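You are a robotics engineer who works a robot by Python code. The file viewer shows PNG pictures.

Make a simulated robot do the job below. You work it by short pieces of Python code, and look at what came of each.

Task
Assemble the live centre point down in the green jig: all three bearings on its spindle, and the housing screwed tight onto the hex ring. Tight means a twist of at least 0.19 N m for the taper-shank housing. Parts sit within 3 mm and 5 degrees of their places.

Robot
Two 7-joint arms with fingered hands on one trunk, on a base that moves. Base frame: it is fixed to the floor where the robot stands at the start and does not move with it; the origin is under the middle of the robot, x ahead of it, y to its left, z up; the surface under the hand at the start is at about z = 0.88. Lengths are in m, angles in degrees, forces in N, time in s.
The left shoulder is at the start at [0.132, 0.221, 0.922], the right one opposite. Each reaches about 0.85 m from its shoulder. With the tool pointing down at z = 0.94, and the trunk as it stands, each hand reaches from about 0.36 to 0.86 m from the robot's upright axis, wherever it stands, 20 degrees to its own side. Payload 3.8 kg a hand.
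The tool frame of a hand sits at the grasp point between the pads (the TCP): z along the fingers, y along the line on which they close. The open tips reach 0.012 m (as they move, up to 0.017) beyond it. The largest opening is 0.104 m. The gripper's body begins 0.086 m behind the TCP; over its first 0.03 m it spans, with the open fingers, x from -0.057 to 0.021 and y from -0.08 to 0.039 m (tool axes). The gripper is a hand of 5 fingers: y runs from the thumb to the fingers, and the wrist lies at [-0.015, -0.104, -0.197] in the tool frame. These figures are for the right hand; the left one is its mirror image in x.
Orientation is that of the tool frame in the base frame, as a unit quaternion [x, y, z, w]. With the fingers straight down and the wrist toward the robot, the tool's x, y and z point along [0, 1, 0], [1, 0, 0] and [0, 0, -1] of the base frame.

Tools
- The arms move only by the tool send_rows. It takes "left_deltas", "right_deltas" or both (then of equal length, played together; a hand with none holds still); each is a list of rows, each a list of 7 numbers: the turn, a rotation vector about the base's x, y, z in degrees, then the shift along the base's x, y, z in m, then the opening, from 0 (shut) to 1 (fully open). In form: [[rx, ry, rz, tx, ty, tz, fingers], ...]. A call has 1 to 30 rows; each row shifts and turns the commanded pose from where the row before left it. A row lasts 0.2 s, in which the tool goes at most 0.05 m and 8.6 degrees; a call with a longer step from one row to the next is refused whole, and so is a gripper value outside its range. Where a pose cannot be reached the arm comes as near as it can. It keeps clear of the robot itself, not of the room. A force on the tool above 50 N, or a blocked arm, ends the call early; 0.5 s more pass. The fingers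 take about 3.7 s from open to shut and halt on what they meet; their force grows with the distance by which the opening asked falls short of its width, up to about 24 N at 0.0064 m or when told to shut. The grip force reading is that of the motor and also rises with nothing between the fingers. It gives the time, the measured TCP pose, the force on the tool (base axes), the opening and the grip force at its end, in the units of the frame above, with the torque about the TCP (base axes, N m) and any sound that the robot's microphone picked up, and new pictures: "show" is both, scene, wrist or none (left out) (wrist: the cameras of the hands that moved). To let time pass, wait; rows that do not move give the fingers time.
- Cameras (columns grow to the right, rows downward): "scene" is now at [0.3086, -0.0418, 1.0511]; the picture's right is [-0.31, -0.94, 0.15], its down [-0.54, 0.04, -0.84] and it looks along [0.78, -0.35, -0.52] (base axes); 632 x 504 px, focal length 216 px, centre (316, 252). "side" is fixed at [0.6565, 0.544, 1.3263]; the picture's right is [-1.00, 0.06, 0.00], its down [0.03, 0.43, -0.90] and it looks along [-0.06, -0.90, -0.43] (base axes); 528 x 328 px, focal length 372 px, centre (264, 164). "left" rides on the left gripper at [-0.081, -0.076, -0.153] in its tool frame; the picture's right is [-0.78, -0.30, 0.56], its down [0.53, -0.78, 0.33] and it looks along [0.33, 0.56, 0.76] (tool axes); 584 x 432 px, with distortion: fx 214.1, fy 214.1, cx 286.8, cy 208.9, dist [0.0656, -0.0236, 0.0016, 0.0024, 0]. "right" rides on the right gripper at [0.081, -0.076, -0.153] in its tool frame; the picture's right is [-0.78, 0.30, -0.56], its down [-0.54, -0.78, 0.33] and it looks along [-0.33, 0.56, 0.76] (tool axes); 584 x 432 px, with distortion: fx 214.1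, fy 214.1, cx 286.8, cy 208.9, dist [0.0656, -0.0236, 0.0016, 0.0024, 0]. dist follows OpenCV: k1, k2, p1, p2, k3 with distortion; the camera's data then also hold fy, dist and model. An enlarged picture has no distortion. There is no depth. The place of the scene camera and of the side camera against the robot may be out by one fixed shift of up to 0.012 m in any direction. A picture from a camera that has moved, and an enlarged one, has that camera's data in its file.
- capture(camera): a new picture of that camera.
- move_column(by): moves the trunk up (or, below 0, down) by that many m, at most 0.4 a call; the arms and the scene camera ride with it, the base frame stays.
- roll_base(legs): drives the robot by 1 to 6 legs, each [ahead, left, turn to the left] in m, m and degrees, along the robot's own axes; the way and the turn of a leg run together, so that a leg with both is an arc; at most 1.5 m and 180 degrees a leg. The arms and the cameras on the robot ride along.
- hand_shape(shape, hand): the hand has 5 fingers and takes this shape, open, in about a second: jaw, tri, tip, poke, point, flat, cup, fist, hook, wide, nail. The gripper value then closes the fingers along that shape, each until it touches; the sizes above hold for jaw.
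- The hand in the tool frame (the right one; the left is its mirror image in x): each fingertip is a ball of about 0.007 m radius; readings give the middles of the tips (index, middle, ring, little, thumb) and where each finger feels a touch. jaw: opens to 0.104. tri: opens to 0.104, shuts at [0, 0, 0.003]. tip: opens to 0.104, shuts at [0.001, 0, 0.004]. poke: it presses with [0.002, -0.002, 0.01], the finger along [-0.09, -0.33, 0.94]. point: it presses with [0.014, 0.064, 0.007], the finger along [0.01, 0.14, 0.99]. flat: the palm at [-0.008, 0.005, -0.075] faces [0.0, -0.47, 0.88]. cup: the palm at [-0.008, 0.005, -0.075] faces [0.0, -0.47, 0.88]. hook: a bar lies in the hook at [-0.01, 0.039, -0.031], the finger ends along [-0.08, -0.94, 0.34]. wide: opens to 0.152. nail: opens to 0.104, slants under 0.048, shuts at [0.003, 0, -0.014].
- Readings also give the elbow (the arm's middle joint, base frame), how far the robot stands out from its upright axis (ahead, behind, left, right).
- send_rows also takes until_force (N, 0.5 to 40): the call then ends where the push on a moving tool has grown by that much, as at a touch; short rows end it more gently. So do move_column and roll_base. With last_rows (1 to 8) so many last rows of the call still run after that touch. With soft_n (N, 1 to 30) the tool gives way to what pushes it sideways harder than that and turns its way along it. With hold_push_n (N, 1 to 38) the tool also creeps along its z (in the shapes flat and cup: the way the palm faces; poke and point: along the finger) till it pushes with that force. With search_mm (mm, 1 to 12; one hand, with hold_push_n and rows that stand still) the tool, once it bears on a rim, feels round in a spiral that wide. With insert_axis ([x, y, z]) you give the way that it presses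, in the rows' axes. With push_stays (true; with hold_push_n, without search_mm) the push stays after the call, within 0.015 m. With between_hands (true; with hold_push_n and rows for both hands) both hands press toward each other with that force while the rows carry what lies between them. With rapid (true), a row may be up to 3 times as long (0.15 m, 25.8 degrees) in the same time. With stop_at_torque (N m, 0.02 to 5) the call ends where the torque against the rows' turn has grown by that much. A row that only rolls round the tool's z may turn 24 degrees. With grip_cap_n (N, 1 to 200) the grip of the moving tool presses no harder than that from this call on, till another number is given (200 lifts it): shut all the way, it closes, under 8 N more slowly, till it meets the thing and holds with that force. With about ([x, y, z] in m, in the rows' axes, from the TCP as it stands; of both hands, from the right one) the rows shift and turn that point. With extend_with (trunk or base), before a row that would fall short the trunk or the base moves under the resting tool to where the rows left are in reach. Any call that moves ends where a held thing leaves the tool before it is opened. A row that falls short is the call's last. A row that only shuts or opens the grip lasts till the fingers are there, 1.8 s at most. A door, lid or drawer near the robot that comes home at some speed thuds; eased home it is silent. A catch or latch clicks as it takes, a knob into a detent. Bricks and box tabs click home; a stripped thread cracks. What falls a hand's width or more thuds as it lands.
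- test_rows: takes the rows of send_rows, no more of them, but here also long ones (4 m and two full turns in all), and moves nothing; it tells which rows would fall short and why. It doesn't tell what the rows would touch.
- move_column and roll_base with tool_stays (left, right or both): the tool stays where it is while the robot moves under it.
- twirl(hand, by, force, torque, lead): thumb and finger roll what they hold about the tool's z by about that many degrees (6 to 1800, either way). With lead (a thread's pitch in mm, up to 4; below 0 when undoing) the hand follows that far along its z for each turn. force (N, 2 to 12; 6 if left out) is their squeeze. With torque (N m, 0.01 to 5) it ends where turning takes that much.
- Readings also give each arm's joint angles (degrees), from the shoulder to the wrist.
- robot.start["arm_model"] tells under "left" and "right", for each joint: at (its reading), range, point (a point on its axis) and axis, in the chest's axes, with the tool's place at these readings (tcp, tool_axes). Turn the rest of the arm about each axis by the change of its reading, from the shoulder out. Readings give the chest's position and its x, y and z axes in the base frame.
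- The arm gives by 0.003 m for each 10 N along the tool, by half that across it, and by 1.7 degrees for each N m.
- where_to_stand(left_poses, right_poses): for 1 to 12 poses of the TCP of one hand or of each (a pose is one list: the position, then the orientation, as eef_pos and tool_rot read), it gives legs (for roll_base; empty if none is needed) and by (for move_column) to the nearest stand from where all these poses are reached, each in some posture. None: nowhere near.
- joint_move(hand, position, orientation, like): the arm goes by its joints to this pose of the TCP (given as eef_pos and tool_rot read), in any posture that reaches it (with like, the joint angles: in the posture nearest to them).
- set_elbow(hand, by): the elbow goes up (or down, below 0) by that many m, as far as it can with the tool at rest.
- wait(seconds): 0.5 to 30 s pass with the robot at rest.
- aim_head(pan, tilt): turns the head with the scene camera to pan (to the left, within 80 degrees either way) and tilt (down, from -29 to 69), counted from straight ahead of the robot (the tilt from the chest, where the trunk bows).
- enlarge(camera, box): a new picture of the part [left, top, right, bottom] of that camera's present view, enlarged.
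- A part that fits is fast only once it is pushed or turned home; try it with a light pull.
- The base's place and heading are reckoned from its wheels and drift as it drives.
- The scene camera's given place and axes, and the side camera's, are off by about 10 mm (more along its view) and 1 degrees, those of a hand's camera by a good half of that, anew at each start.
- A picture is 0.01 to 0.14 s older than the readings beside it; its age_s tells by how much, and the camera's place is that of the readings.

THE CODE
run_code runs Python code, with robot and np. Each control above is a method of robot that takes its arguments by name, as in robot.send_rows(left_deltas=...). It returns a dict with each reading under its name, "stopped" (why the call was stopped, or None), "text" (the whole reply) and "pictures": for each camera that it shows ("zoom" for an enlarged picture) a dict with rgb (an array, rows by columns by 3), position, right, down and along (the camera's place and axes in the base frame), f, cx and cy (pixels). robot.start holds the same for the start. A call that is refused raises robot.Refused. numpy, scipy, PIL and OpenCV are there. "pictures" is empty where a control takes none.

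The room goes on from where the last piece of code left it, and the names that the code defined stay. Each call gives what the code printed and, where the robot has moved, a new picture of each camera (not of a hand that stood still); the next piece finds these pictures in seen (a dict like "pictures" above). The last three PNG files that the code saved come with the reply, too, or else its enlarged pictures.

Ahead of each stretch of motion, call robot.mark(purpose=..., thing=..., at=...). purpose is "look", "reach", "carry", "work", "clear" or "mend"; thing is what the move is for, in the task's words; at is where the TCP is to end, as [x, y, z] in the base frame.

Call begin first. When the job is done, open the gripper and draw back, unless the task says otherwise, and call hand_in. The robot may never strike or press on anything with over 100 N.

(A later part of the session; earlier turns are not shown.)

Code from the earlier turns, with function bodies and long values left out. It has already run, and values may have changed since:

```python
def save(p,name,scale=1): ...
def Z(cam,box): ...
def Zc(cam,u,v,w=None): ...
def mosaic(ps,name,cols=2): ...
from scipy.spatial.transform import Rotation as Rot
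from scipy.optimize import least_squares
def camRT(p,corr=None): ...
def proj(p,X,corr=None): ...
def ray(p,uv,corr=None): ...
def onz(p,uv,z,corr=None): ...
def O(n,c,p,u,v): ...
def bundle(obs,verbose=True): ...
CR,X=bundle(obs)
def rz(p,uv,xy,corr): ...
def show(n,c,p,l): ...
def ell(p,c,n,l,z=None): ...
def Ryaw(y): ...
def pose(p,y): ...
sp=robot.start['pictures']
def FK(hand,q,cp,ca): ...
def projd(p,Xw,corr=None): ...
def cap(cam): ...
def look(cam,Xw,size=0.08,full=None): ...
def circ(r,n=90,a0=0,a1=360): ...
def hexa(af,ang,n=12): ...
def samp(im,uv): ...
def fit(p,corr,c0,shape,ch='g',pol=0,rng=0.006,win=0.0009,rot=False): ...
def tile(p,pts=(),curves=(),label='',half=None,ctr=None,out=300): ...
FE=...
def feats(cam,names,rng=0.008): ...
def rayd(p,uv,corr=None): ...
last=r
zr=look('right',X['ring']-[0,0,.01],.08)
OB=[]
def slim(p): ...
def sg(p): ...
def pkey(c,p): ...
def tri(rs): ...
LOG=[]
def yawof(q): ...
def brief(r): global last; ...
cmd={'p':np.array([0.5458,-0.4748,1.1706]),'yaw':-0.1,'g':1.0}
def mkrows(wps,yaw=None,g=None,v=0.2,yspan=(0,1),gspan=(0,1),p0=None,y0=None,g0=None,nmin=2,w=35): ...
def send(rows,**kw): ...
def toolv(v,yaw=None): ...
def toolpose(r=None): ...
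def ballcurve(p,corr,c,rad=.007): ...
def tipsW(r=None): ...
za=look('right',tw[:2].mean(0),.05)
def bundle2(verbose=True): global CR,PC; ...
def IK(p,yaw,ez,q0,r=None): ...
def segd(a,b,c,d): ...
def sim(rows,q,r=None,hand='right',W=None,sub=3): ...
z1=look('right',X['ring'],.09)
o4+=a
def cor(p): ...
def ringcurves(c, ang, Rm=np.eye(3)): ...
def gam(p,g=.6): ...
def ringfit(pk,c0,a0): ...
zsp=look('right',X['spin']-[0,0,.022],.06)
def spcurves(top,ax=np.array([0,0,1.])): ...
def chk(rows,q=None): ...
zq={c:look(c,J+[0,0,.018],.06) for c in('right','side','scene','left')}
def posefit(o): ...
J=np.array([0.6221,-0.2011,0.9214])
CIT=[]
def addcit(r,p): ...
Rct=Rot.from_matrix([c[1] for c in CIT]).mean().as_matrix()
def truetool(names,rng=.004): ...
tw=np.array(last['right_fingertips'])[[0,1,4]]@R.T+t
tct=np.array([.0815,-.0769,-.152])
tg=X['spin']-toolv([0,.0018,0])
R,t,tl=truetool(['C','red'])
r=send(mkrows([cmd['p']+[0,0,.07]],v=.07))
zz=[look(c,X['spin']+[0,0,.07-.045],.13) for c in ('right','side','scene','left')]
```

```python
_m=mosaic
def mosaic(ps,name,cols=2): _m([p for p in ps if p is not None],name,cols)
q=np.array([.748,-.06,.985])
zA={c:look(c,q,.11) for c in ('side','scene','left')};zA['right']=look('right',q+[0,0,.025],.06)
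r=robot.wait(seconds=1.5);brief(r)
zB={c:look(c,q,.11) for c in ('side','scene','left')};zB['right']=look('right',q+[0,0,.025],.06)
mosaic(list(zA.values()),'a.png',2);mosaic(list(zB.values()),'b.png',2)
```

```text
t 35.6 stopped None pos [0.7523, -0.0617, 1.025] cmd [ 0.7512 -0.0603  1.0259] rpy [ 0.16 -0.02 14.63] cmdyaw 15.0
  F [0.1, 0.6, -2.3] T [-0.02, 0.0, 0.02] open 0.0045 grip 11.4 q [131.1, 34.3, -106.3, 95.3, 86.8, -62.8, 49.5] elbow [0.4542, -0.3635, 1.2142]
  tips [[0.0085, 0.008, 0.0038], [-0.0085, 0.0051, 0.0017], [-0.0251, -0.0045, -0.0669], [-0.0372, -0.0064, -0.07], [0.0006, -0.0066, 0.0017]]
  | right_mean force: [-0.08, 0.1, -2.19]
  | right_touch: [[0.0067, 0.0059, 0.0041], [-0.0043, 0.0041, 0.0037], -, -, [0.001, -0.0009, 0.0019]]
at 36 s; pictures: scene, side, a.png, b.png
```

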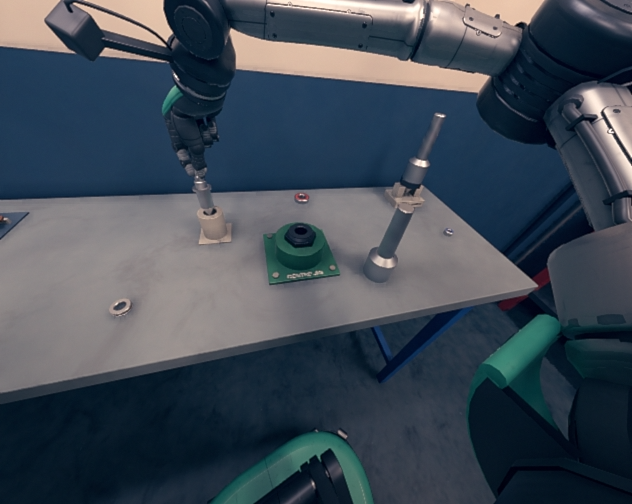

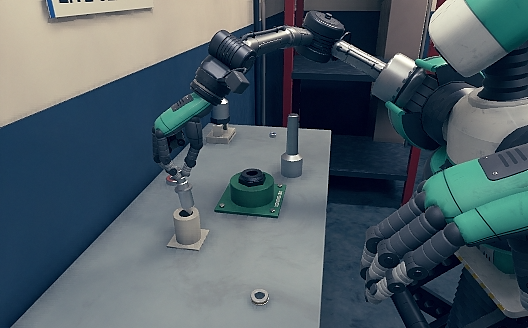

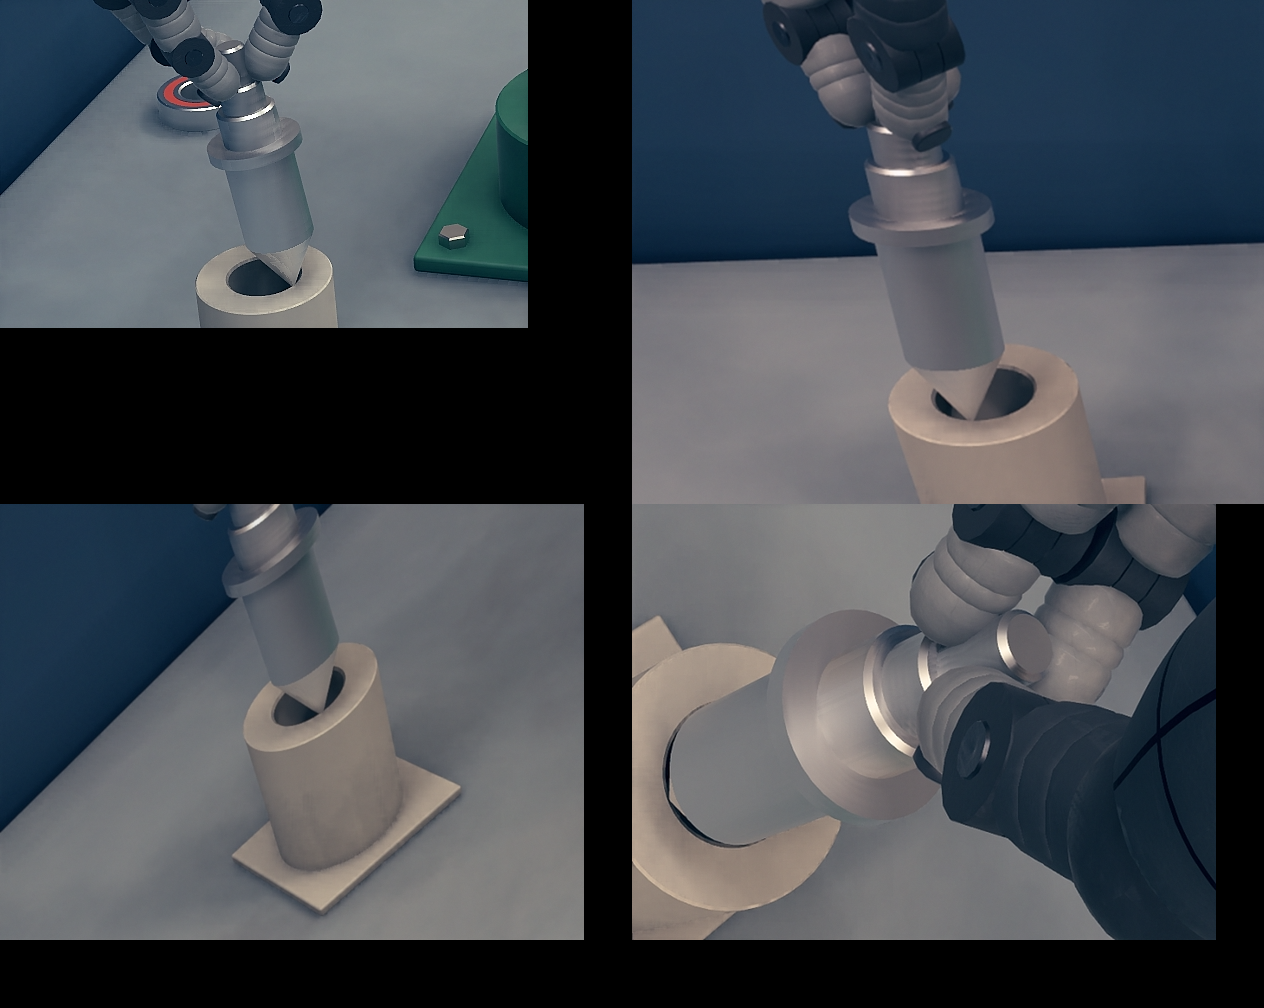

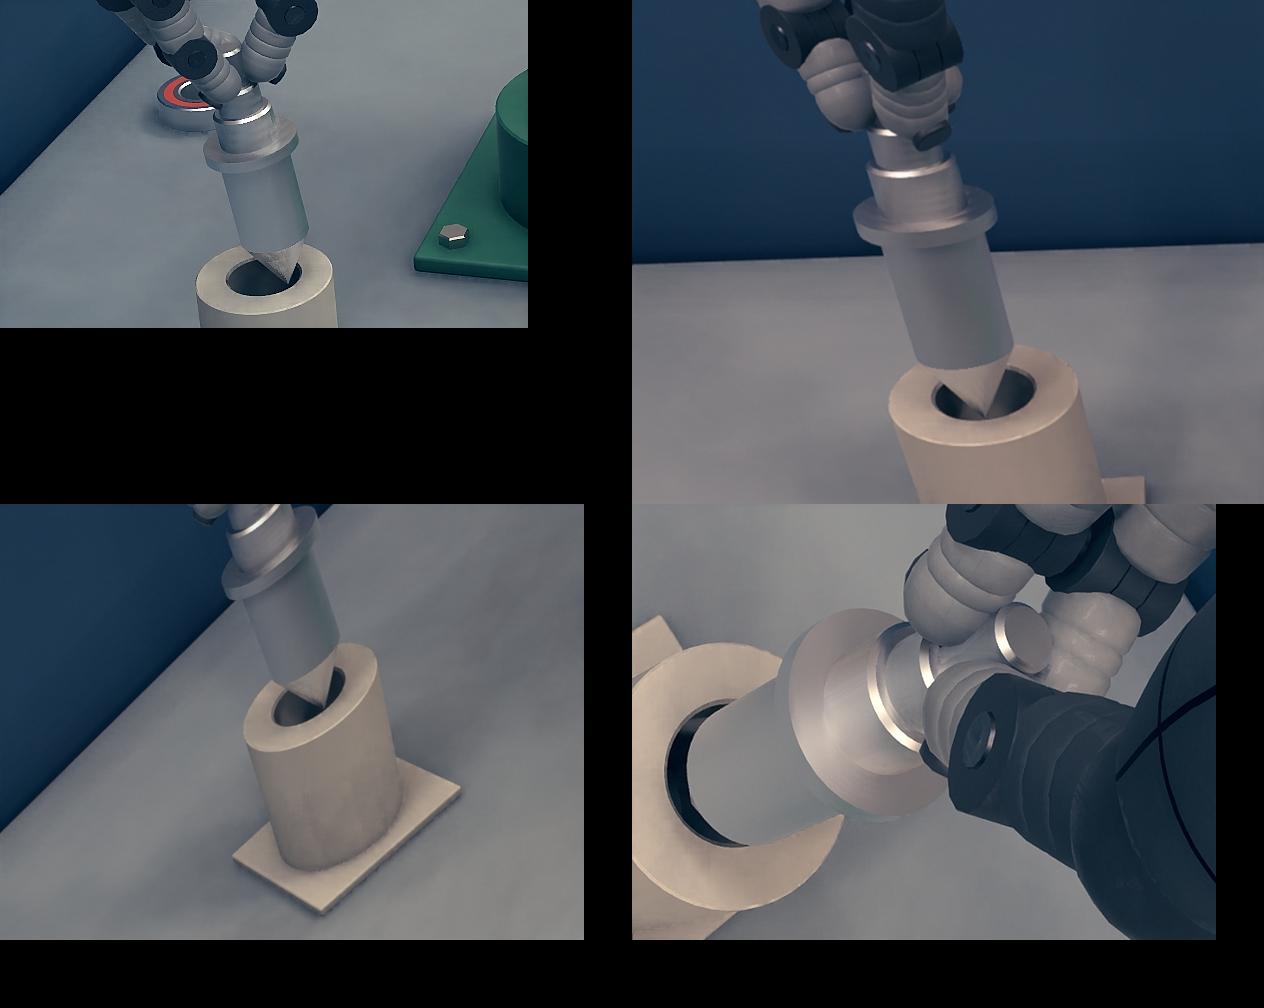

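```python
r=robot.wait(seconds=2.0);brief(r)
zC={c:look(c,q,.11) for c in ('side','scene','left')};zC['right']=look('right',q+[0,0,.025],.06)
mosaic(list(zC.values()),'b.png',2)
```

```text
t 37.6 stopped None pos [0.7523, -0.0617, 1.025] cmd [ 0.7512 -0.0603  1.0259] rpy [ 0.16 -0.02 14.63] cmdyaw 15.0
  F [0.0, -0.4, -2.8] T [0.01, -0.01, -0.01] open 0.0027 grip 11.7 q [131.1, 34.3, -106.3, 95.3, 86.8, -62.8, 49.5] elbow [0.4542, -0.3635, 1.2142]
  tips [[0.0085, 0.008, 0.0038], [-0.0085, 0.0051, 0.0017], [-0.0251, -0.0045, -0.0669], [-0.0372, -0.0064, -0.07], [0.0011, -0.0076, 0.0013]]
  | right_mean force: [0.02, 0.08, -2.07]
  | right_touch: [[0.0046, 0.0065, 0.0039], [-0.0044, 0.0037, 0.0035], -, -, [0.001, -0.0025, 0.0028]]
at 38 s; pictures: scene, side, b.png
```

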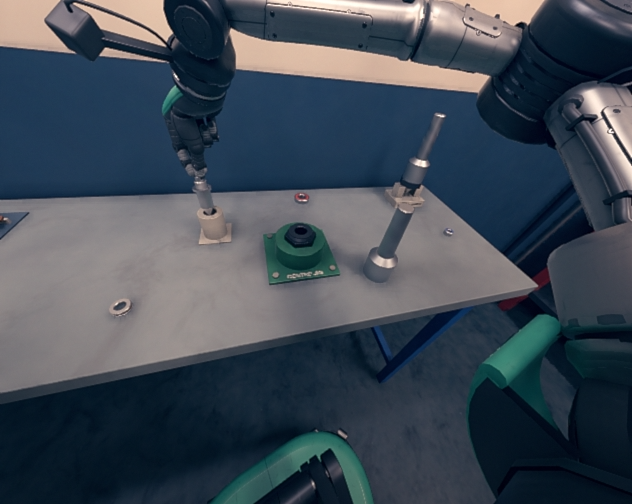

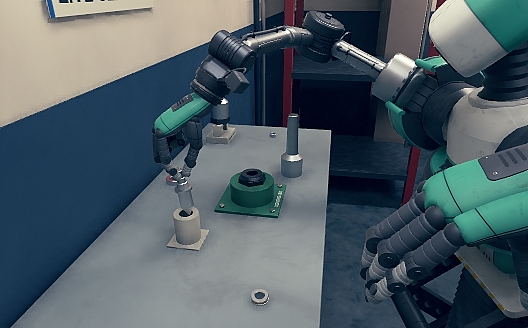

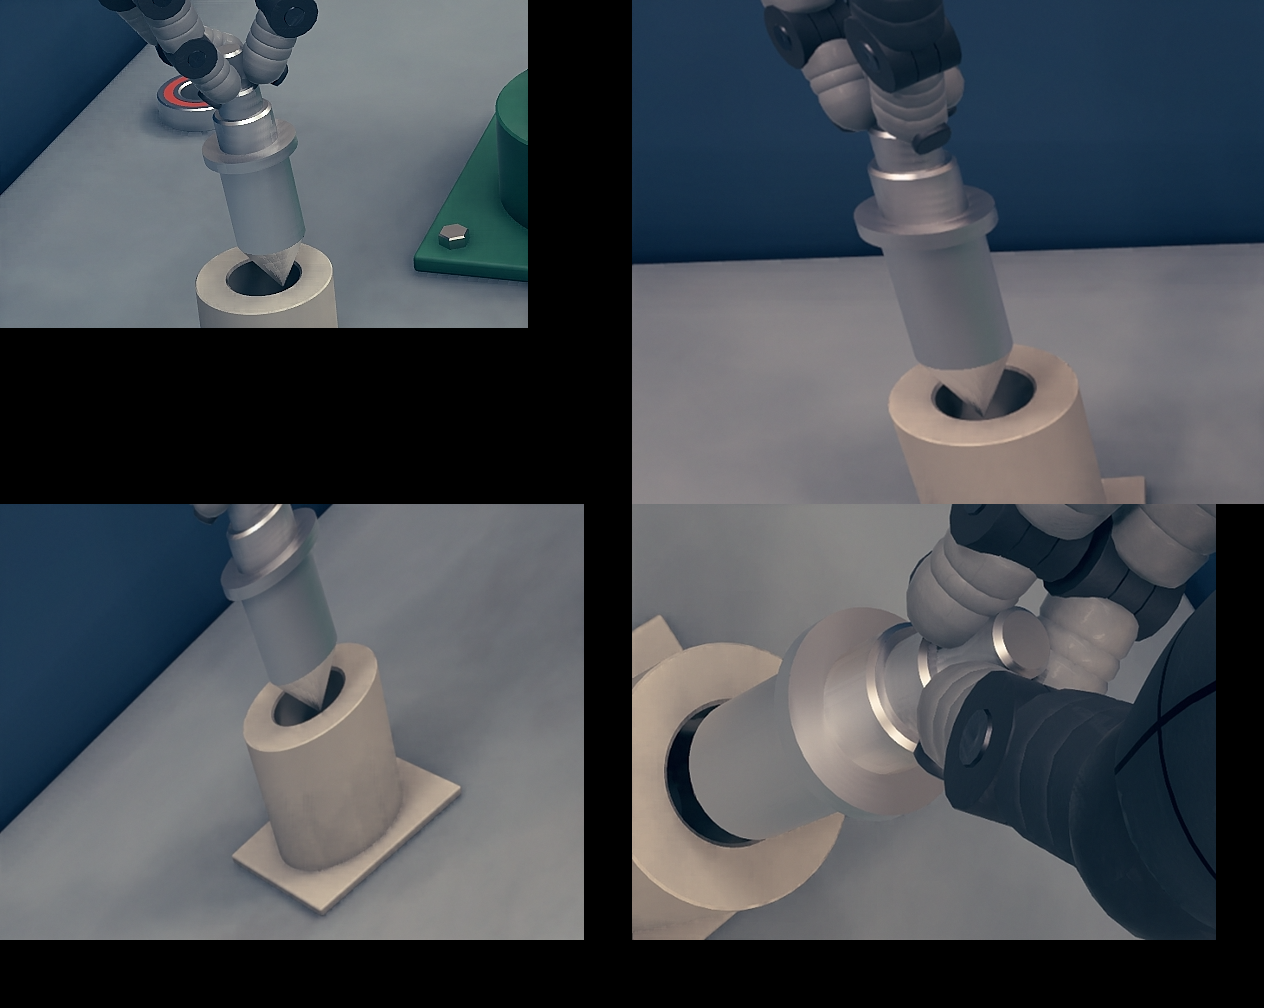

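```python
def T3(l): return tri([ray(z,uv,cor(z)) for z,uv in l])
R,t,tl=truetool(['C','red'])
tip=T3([(zC['side'],(283,286)),(zC['scene'],(350,415))]);top=T3([(zC['right'],(392,135)),(zC['side'],(228,48))])
ax=(top-tip)/np.linalg.norm(top-tip);gp=top-ax*.008
print(tip,top,np.linalg.norm(top-tip),np.degrees(np.arccos(ax[2])),gp-t)
cmd['p']=t.copy();off=gp-t
tg=np.array([J[0]-off[0],J[1]-off[1],t[2]+(0.9474-tip[2])-.008]);zh=t[2]+(0.9474-tip[2])+.016
print(tg,zh)
if np.abs(off[:2]).max()<.006 and abs(tip[2]-.94)<.006:
    d=(tg-t)*[1,1,0]
    r=send(mkrows([t+[0,0,.008],np.r_[(t+.25*d)[:2],zh],np.r_[(t+.85*d)[:2],zh],tg+[0,0,.012],tg],v=.1))
q=np.array([J[0],J[1],.985])
zC={c:look(c,q,.11) for c in ('side','scene')};zC['right']=look('right',q+[0,0,.02],.07)
mosaic(list(zC.values()),'b.png',3)
```

```text
right C d [0.8 0. ] dr -0.05 rot 0.00 q 0.83
right red d [ 0.56 -0.07] dr 0.05 rot 0.00 q 0.99
true tool [ 0.7519 -0.0596  1.0257] [ 0.1  -0.09 14.62] read [0.7523, -0.0617, 1.025] cmd [ 0.7512 -0.0603  1.0259]
[ 0.74565441 -0.05672039  0.93676447] [ 0.75559208 -0.0578446   1.03051204] 0.09427952123205899 6.089320010154641 [ 0.00286738  0.00187906 -0.00314523]
[ 0.61923262 -0.20297906  1.02833794] 1.0523379426812882
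t 41.1 stopped None pos [0.6196, -0.204, 1.0289] cmd [ 0.6192 -0.203   1.0283] rpy [ 0.16 -0.02 14.79] cmdyaw 15.0
  F [-0.2, -0.1, -1.8] T [-0.01, -0.01, -0.01] open 0.002 grip 11.7 q [140.4, 73.8, -106.4, 128.8, 87.2, -71.5, 42.6] elbow [0.3159, -0.496, 1.1603]
  tips [[0.0082, 0.0085, 0.0038], [-0.0084, 0.0051, 0.0028], [-0.0251, -0.0045, -0.0669], [-0.0372, -0.0064, -0.07], [0.0011, -0.0076, 0.0013]]
  | right_touch: [[0.0052, 0.0063, 0.0041], [-0.0044, 0.0039, 0.0042], -, -, [0.0013, -0.0011, 0.0028]]
  | right joints allow a turn about the tool's z of: [150.0, -190.0]
at 41 s; pictures: scene, right, side, b.png
```

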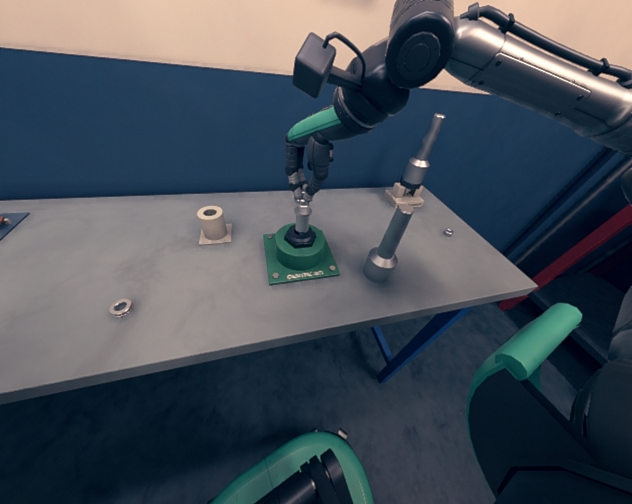

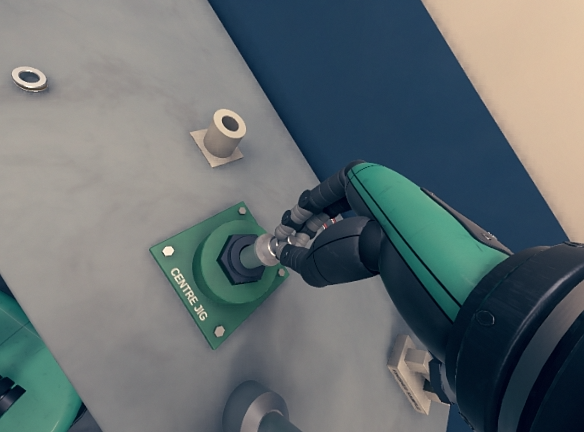

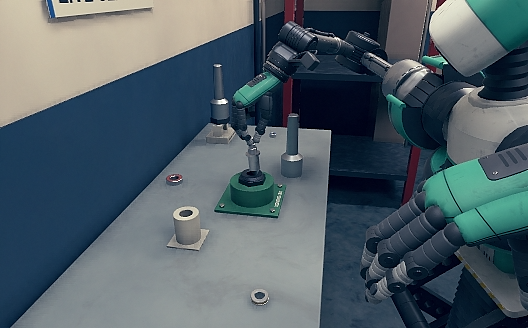

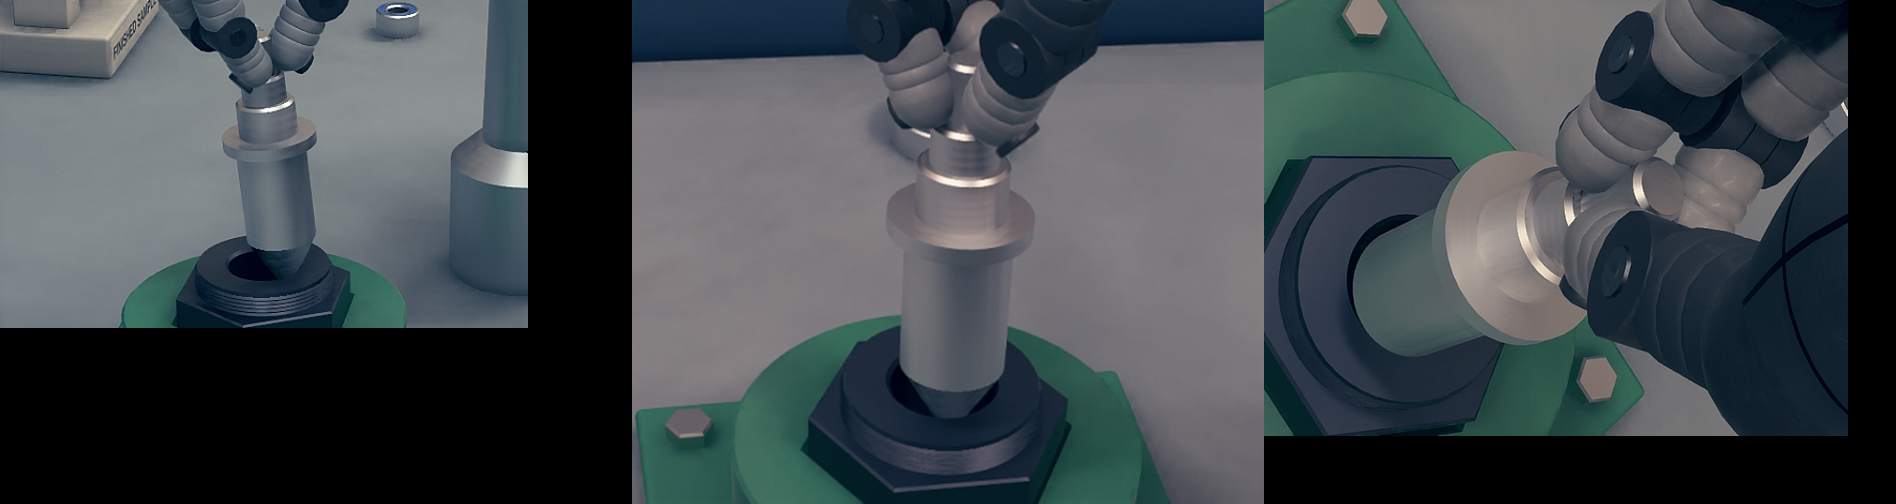

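```python
o7,_=feats('right',['A','B','C','thr'],.004)
for n,c,p,uv in o7: OB.append((n,c,slim(p),uv,sg(p),False))
p=cmd['p'].copy()
r=send(mkrows([p+[.002,0,-.013],p+[0,0,-.03],p+[0,0,-.05]],v=.025),until_force=7)
STOP=np.array([J[0],J[1],.9474+.039])
def views(q,s,curves=(),name='a.png',cs=('right','side','scene')):
    zz={c:look(c,q,s) for c in cs};mosaic([tile(z,curves=[proj(z,a,cor(z)) for a in curves]) for z in zz.values() if z],name,3);return zz
zz=views(STOP-[0,0,.022],.07,spcurves(STOP)[::4])
```

```text
right A d [ 0.15 -0.82] dr -0.07 rot 0.00 q 1.00
right B d [ 0.21 -1.12] dr -0.05 rot 0.00 q 1.00
right C d [ 0.29 -0.78] dr -0.03 rot 0.00 q 0.67
right thr d [-0.24 -1.14] dr -0.15 rot 0.00 q 0.86
t 43.5 stopped stopped in row 9 (right hand): the force on the tool changed by as much as was asked; the commanded pose now lies on the row's line, as far along as the tool got pos [0.619, -0.2042, 1.0045] cmd [ 0.619  -0.2042  1.0045] rpy [ 0.16 -0.02 14.79] cmdyaw 14.79
  F [-2.4, -0.8, -0.2] T [0.01, -0.04, 0.01] open 0.0016 grip 12.0 q [137.4, 74.9, -107.3, 130.6, 83.5, -69.4, 43.7] elbow [0.3152, -0.4945, 1.1496]
  tips [[0.0081, 0.0016, 0.0015], [-0.0094, 0.0061, 0.0036], [-0.0251, -0.0045, -0.0669], [-0.0372, -0.0064, -0.07], [-0.0003, -0.0013, 0.0002]]
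  | right_touch: [-, [-0.0045, 0.0076, 0.0001], -, -, -]
  | right joints allow a turn about the tool's z of: [150.0, -200.0]
  | stopped in row 9 (right hand): the force on the tool changed by as much as was asked; the commanded pose now lies on the row's line, as far along as the tool got
at 43 s; pictures: scene, right, side, a.png
```

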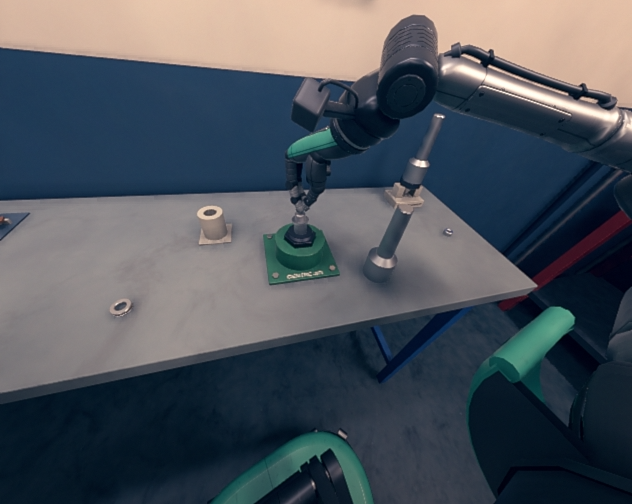

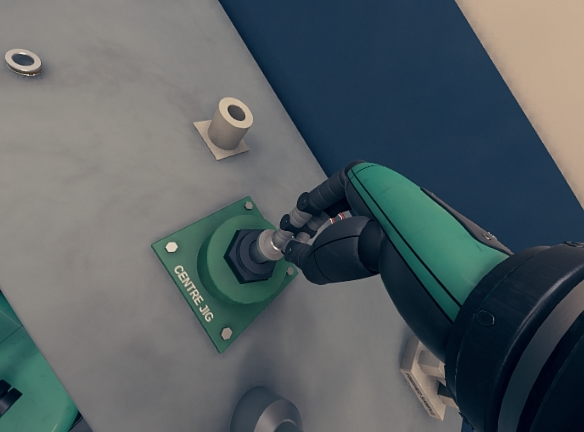

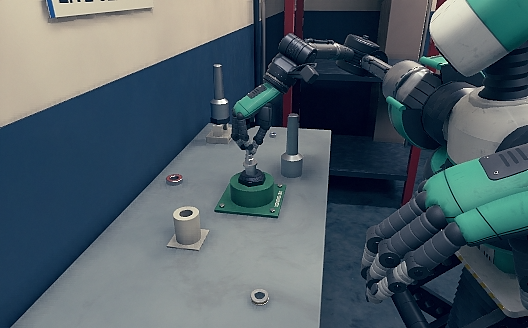

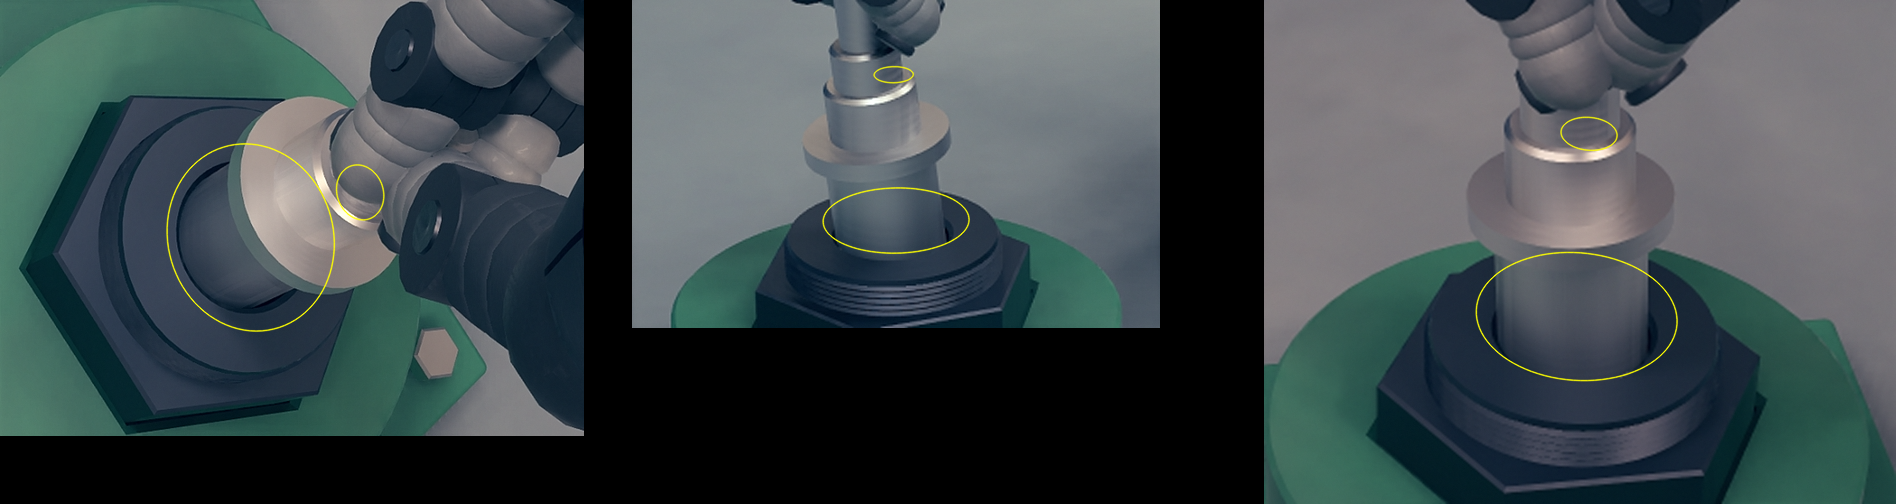

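```python
zz=views(STOP+[0,0,.015],.06,name='a.png')
zz=views(STOP-[0,0,.012],.11,ringcurves(J+[0,0,.002],14.3)[1:3],name='b.png')
```

```text
at 43 s; pictures: a.png, b.png
```

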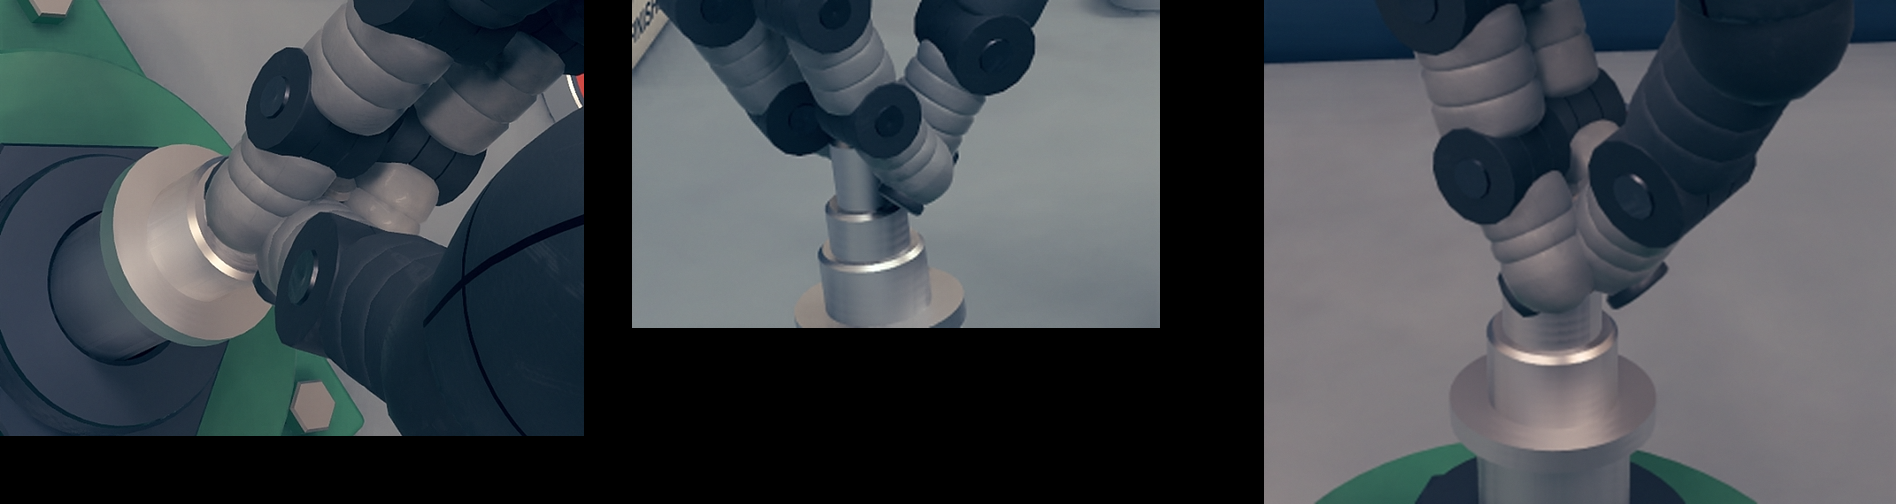

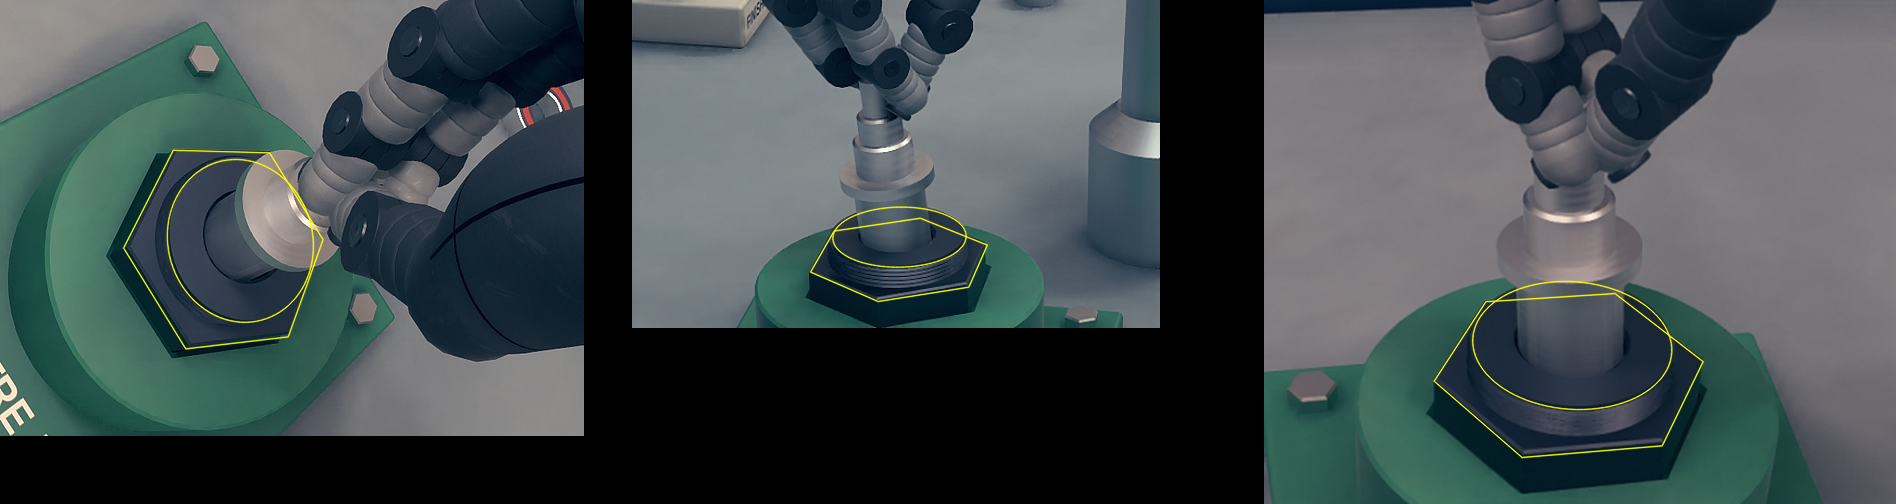

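```python
robot.mark(purpose='mend',thing='spindle',at=[0.606,-0.208,1.012])
p=cmd['p'].copy()
r=send(mkrows([p+[-.009,-.003,.001],p+[-.013,-.004,.008]],v=.02))
zz=views(STOP-[0,0,.012],.09,spcurves(STOP)[::4])
```

```text
t 45.3 stopped stopped in row 6 (right hand): the held thing left the tool; the commanded pose is now the measured one pos [0.6067, -0.208, 1.0135] cmd [ 0.6067 -0.208   1.0135] rpy [ 0.23 -0.11 14.63] cmdyaw 14.63
  F [0.6, 0.0, 0.4] T [0.03, 0.0, -0.04] open 0.0014 grip 11.6 q [138.4, 77.0, -105.9, 132.4, 84.9, -71.4, 43.3] elbow [0.3018, -0.5009, 1.1464]
  tips [[0.0074, 0.0026, 0.0034], [-0.0093, 0.0048, 0.0033], [-0.0251, -0.0045, -0.0669], [-0.0372, -0.0064, -0.07], [-0.0008, -0.0006, 0.0001]]
  | right joints allow a turn about the tool's z of: [150.0, -200.0]
  | stopped in row 6 (right hand): the held thing left the tool; the commanded pose is now the measured one
at 45 s; pictures: scene, right, side, a.png
```

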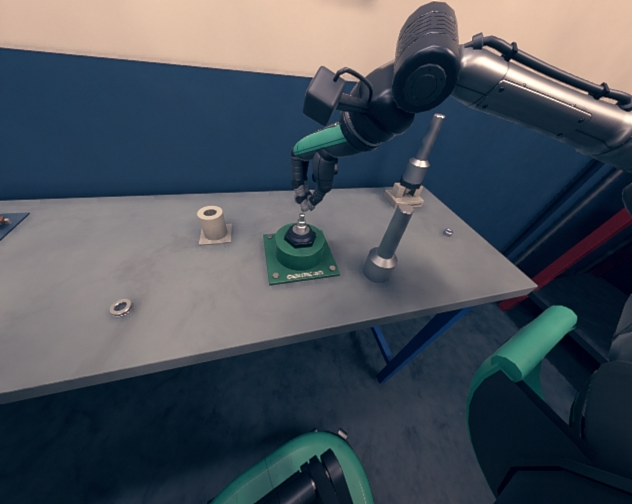

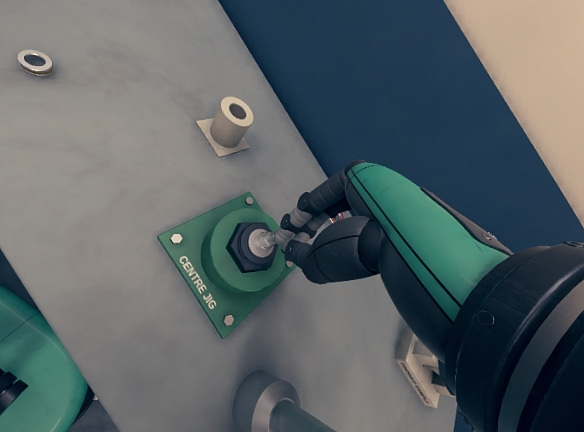

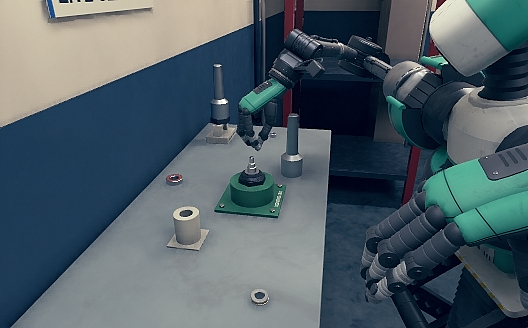

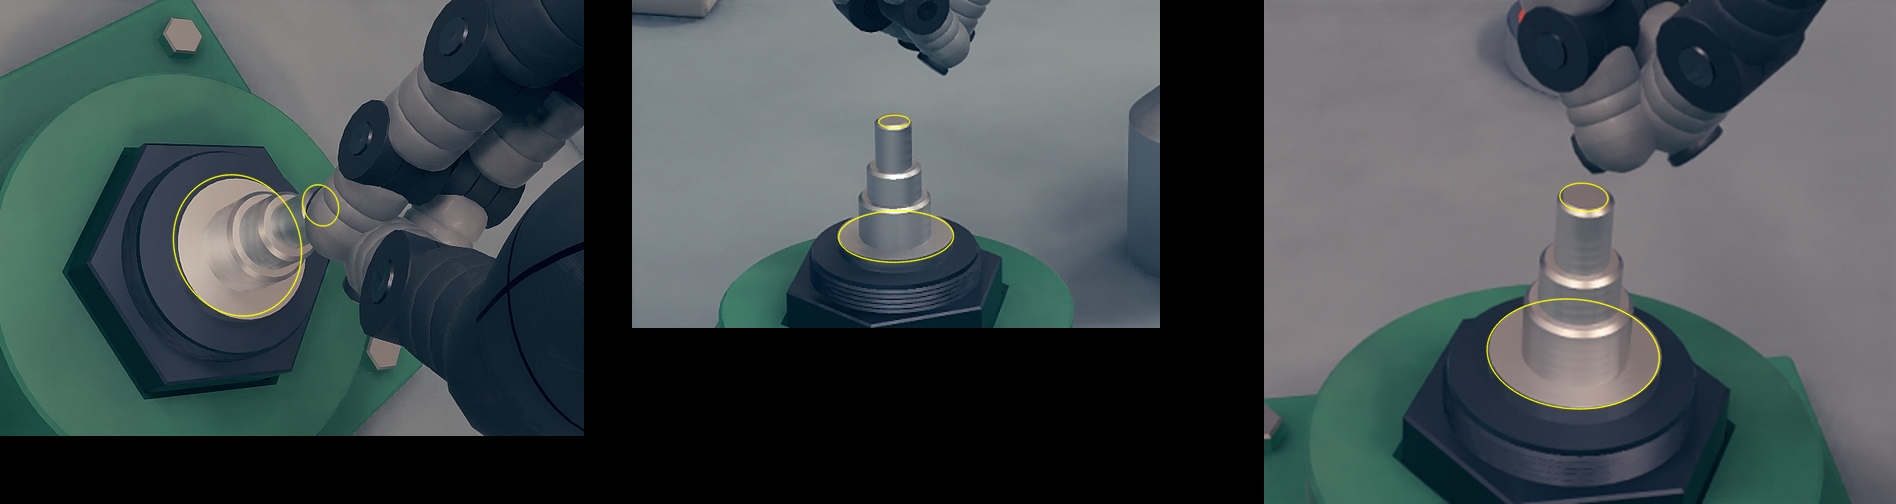

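```python
nw=np.array([np.cos(np.radians(-14.55)),np.sin(np.radians(-14.55)),0])
def wallrays(p,corr,cols):
    out=[];a=p['rgb'].astype(float);s=a[...,0]-a[...,2]
    for u in cols:
        v=np.where((s[:-3,u]>8)&(s[3:,u]<-15))[0]
        if len(v):
            k=v[0];seg=a[k-1:k+6,u,0];m=(seg[0]+seg[-1])/2;j=np.argmax(seg<m);vv=k-1+j-1+(seg[j-1]-m)/(seg[j-1]-seg[j])+.5
            out.append(rayd(p,(u+.5,vv),corr))
    return out
rs=wallrays(sp['scene'],PC[pkey('scene',sp['scene'])],[100,200,300,400])+wallrays(sp['side'],CR['side'],[10,60,120,180])+wallrays(seen['scene'],CR['scene'],[30,100,200])+wallrays(sp['right'],PC[pkey('right',sp['right'])],[330,360,390])
s=least_squares(lambda x:[(t+d*(x[0]-t@nw)/(d@nw))[2]-x[1] for t,d in rs],[.93,1.15]);print('wall',s.x,np.abs(s.fun).max(),'red',X['red']@nw)
print('ball centres on jig top',T3([(zq['side'],(58,178)),(zq['scene'],(222,114))]),T3([(zq['side'],(470,193)),(zq['scene'],(358,416))]),X['jig'])
bundle2()
R,t,tl=truetool(['A','B','C'])
cmd['p']=t.copy()
for y in (-14.5,-45):
    rows=mkrows([[.70,-.245,1.01],[.80,-.295,.96],[.8115,-.3005,.92]],yaw=y,g=.054/.104)
    print(robot.test_rows(right_deltas=rows+[[0,0,0,0,0,-.028,.5]])['text']);chk(rows+[[0,0,0,0,0,-.028,.5]])
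```

```text
wall [0.9318225  1.14904414] 0.0009595893161198354 red 0.8630922518214698
ball centres on jig top [ 0.66102943 -0.20163634  0.93768387] [ 0.58495429 -0.18994059  0.93766296] [ 0.62208816 -0.20159786  0.92939553]
rms 0.5192009981994026 2.1183931141297685 pm [-0.0022  0.0008 -0.0003] ss [-0.0019  0.0004 -0.0007]
scene [0.98 1.16 0.5 ] [-0.0038 -0.0035 -0.0036]
side [0.18 0.46 0.31] [0.0072 0.0021 0.0058]
left [ 0.21  0.24 -0.32] [-0.0021 -0.0073 -0.0041]
right [ 0.09 -0.08  0.18] [-0.0005  0.0036 -0.0016]
{'A': [0.5823, -0.133, 0.8925], 'B': [0.5541, -0.2413, 0.8926], 'C': [0.6906, -0.1612, 0.8925], 'D': [0.6624, -0.2695, 0.8925], 'blue': [0.5378, -0.5941, 0.8912], 'hole': [0.6223, -0.2013, 0.9214], 'hous': [0.514, -0.3267, 1.0393], 'red': [0.8136, -0.3012, 0.8911], 'ring': [0.5869, -0.4763, 0.9054], 'spin': [0.7522, -0.0597, 0.9784], 't0': [0.6314, -0.4658, 0.936], 't1': [0.6298, -0.4835, 0.9357], 't2': [0.5418, -0.4671, 0.9367], 'thr': [0.6248, 0.1052, 0.8888]}
right A d [ 0.03 -0.6 ] dr -0.07 rot 0.00 q 1.00
right B d [-0.07 -0.34] dr -0.07 rot 0.00 q 1.00
right C d [-0.84 -0.49] dr 0.33 rot 0.00 q 0.67
true tool [ 0.6065 -0.2075  1.0137] [ 0.09 -0.2  14.58] read [0.6067, -0.208, 1.0135] cmd [ 0.6067 -0.208   1.0135]
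every row is in reach
right fingertips at the last pose, as now bent (base frame): [[0.816, -0.294, 0.889], [0.814, -0.311, 0.889], [0.801, -0.324, 0.958], [0.796, -0.335, 0.962], [0.811, -0.302, 0.892]]
[ 0.617 -0.211  1.013] [ 138.   76. -106.  131.   84.  -71.   44.] [ 0.31  -0.498  1.149] fore 0.163 elb 0.21
[ 0.644 -0.221  1.013] [ 137.   73. -107.  125.   83.  -70.   44.] [ 0.322 -0.493  1.155] fore 0.159 elb 0.203
[ 0.679 -0.235  1.011] [ 135.   69. -108.  119.   81.  -69.   45.] [ 0.338 -0.485  1.161] fore 0.157 elb 0.194
[ 0.713 -0.25   1.008] [ 134.   66. -109.  111.   80.  -68.   46.] [ 0.355 -0.476  1.167] fore 0.157 elb 0.186
[ 0.749 -0.268  0.997] [ 131.   62. -110.  103.   79.  -66.   46.] [ 0.373 -0.466  1.169] fore 0.155 elb 0.176
[ 0.782 -0.285  0.979] [ 128.   58. -111.   96.   77.  -63.   48.] [ 0.391 -0.454  1.168] fore 0.15 elb 0.165
[ 0.803 -0.296  0.957] [ 125.   55. -113.   91.   75.  -61.   51.] [ 0.405 -0.445  1.164] fore 0.141 elb 0.152
[ 0.811 -0.3    0.93 ] [ 123.   53. -114.   89.   73.  -59.   56.] [ 0.413 -0.44   1.157] fore 0.129 elb 0.139
[ 0.813 -0.301  0.919] [ 122.   53. -115.   89.   71.  -59.   57.] [ 0.416 -0.438  1.154] fore 0.123 elb 0.134
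[ 0.813 -0.301  0.891] [ 119.   53. -116.   89.   69.  -56.   60.] [ 0.419 -0.438  1.145] fore 0.11 elb 0.122
every row is in reach
right fingertips at the last pose, as now bent (base frame): [[0.819, -0.297, 0.889], [0.809, -0.311, 0.889], [0.791, -0.316, 0.958], [0.781, -0.323, 0.962], [0.811, -0.301, 0.892]]
[ 0.613 -0.209  1.013] [ 138.   76. -106.  132.   84.  -72.   44.] [ 0.309 -0.498  1.148] fore 0.164 elb 0.211
[ 0.628 -0.215  1.013] [ 138.   74. -107.  129.   82.  -72.   47.] [ 0.317 -0.495  1.153] fore 0.162 elb 0.206
[ 0.654 -0.225  1.012] [ 137.   71. -108.  124.   80.  -73.   52.] [ 0.331 -0.488  1.16 ] fore 0.159 elb 0.198
[ 0.679 -0.236  1.011] [ 136.   67. -109.  119.   77.  -73.   56.] [ 0.346 -0.48   1.167] fore 0.158 elb 0.191
[ 0.704 -0.246  1.009] [ 135.   64. -109.  114.   76.  -74.   61.] [ 0.361 -0.471  1.174] fore 0.158 elb 0.184
[ 0.731 -0.259  1.004] [ 133.   60. -110.  108.   74.  -75.   65.] [ 0.376 -0.46   1.178] fore 0.157 elb 0.177
[ 0.758 -0.273  0.993] [ 131.   56. -112.  102.   72.  -75.   69.] [ 0.393 -0.449  1.18 ] fore 0.154 elb 0.168
[ 0.781 -0.285  0.979] [ 129.   52. -113.   95.   71.  -75.   73.] [ 0.41  -0.436  1.179] fore 0.15 elb 0.158
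[ 0.799 -0.294  0.963] [ 126.   49. -114.   90.   70.  -75.   78.] [ 0.425 -0.423  1.176] fore 0.144 elb 0.148
[ 0.808 -0.298  0.942] [ 124.   46. -115.   86.   69.  -76.   83.] [ 0.437 -0.412  1.171] fore 0.136 elb 0.137
[ 0.812 -0.3    0.925] [ 122.   44. -115.   84.   68.  -77.   87.] [ 0.445 -0.405  1.165] fore 0.128 elb 0.128
[ 0.813 -0.301  0.919] [ 121.   44. -116.   84.   68.  -77.   89.] [ 0.447 -0.403  1.164] fore 0.125 elb 0.125
[ 0.813 -0.301  0.891] [ 119.   43. -117.   84.   66.  -74.   91.] [ 0.45  -0.403  1.154] fore 0.111 elb 0.112
at 45 s; pictures: scene, side, 479_zoom.png, 480_zoom.png, 481_zoom.png
```

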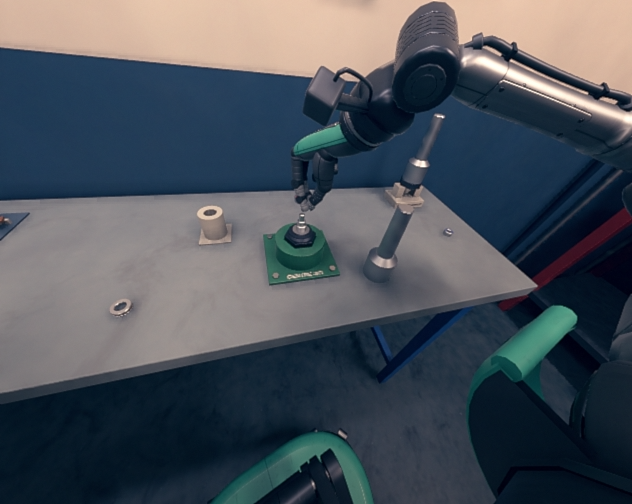

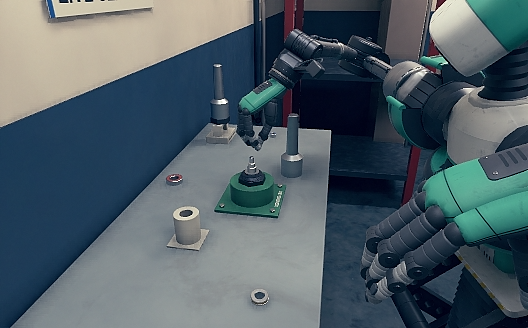

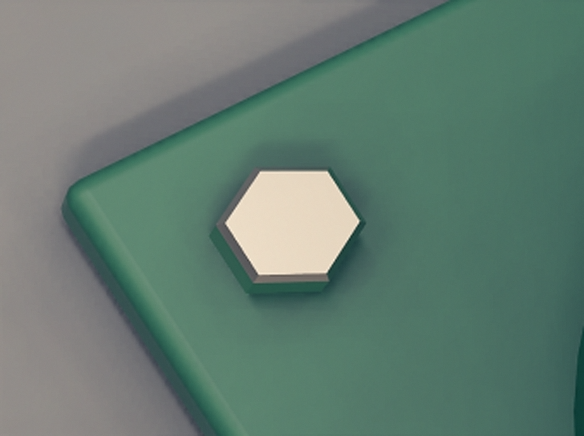

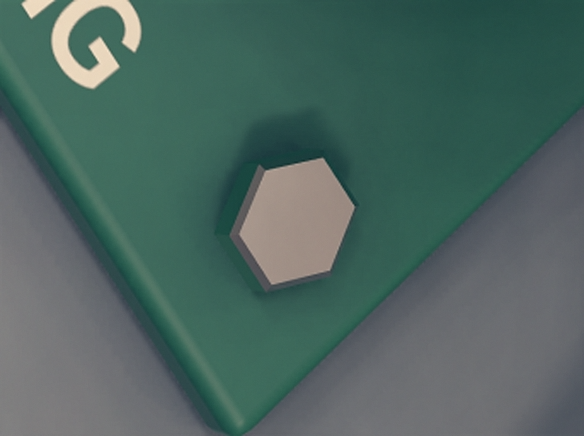

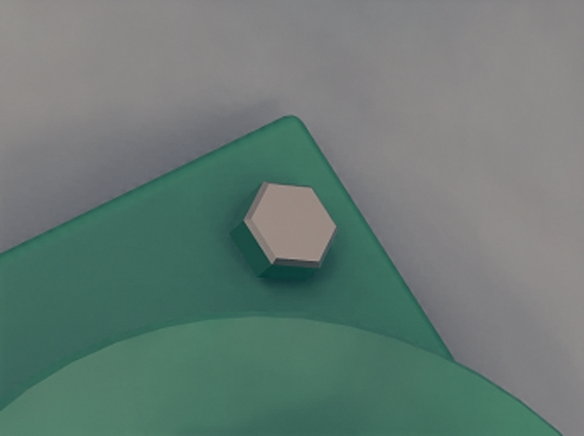

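```python
tg=X['red']-toolv([0,.001,0],-10);tg[2]=0.912
robot.mark(purpose='reach',thing='large red bearing',at=[float(tg[0]),float(tg[1]),0.8925])
r=send(mkrows([[.69,-.24,1.012],[.795,-.294,.955],tg+[0,0,.015],tg],yaw=-10,g=.054/.104,v=.15,gspan=(0,.5)))
FE['red']=(circ(.0177),'r',-1,.06)
R,t,tl=truetool(['red','D','C'])
tw=np.array(last['right_fingertips'])[[0,1,4]]@R.T+t
zz=[look(c,X['red']+[0,0,.015],.1) for c in ('right','side','scene')]
mosaic([tile(z,curves=[ballcurve(z,cor(z),a) for a in tw]) for z in zz],'a.png',3)
```

```text
t 48.0 stopped None pos [0.8131, -0.3011, 0.9102] cmd [ 0.8126 -0.301   0.912 ] rpy [ -0.07  -0.09 -10.14] cmdyaw -10.0
  F [0.8, 0.7, -0.2] T [0.01, -0.03, -0.02] open 0.0515 grip 0.1 q [120.3, 53.7, -114.1, 88.1, 72.6, -55.9, 52.2] elbow [0.4132, -0.439, 1.1474]
  tips [[0.0089, 0.0343, 0.0037], [-0.0087, 0.034, 0.0037], [-0.0252, -0.0081, -0.0557], [-0.0365, -0.0079, -0.0607], [-0.0004, -0.0355, 0.0027]]
  | right joints allow a turn about the tool's z of: [100.0, -90.0]
right red d [-0.18  1.1 ] dr -0.01 rot 0.00 q 1.00
true tool [ 0.8128 -0.3007  0.9104] [ -0.19  -0.05 -10.2 ] read [0.8131, -0.3011, 0.9102] cmd [ 0.8126 -0.301   0.912 ]
at 48 s; pictures: scene, right, side, a.png
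```

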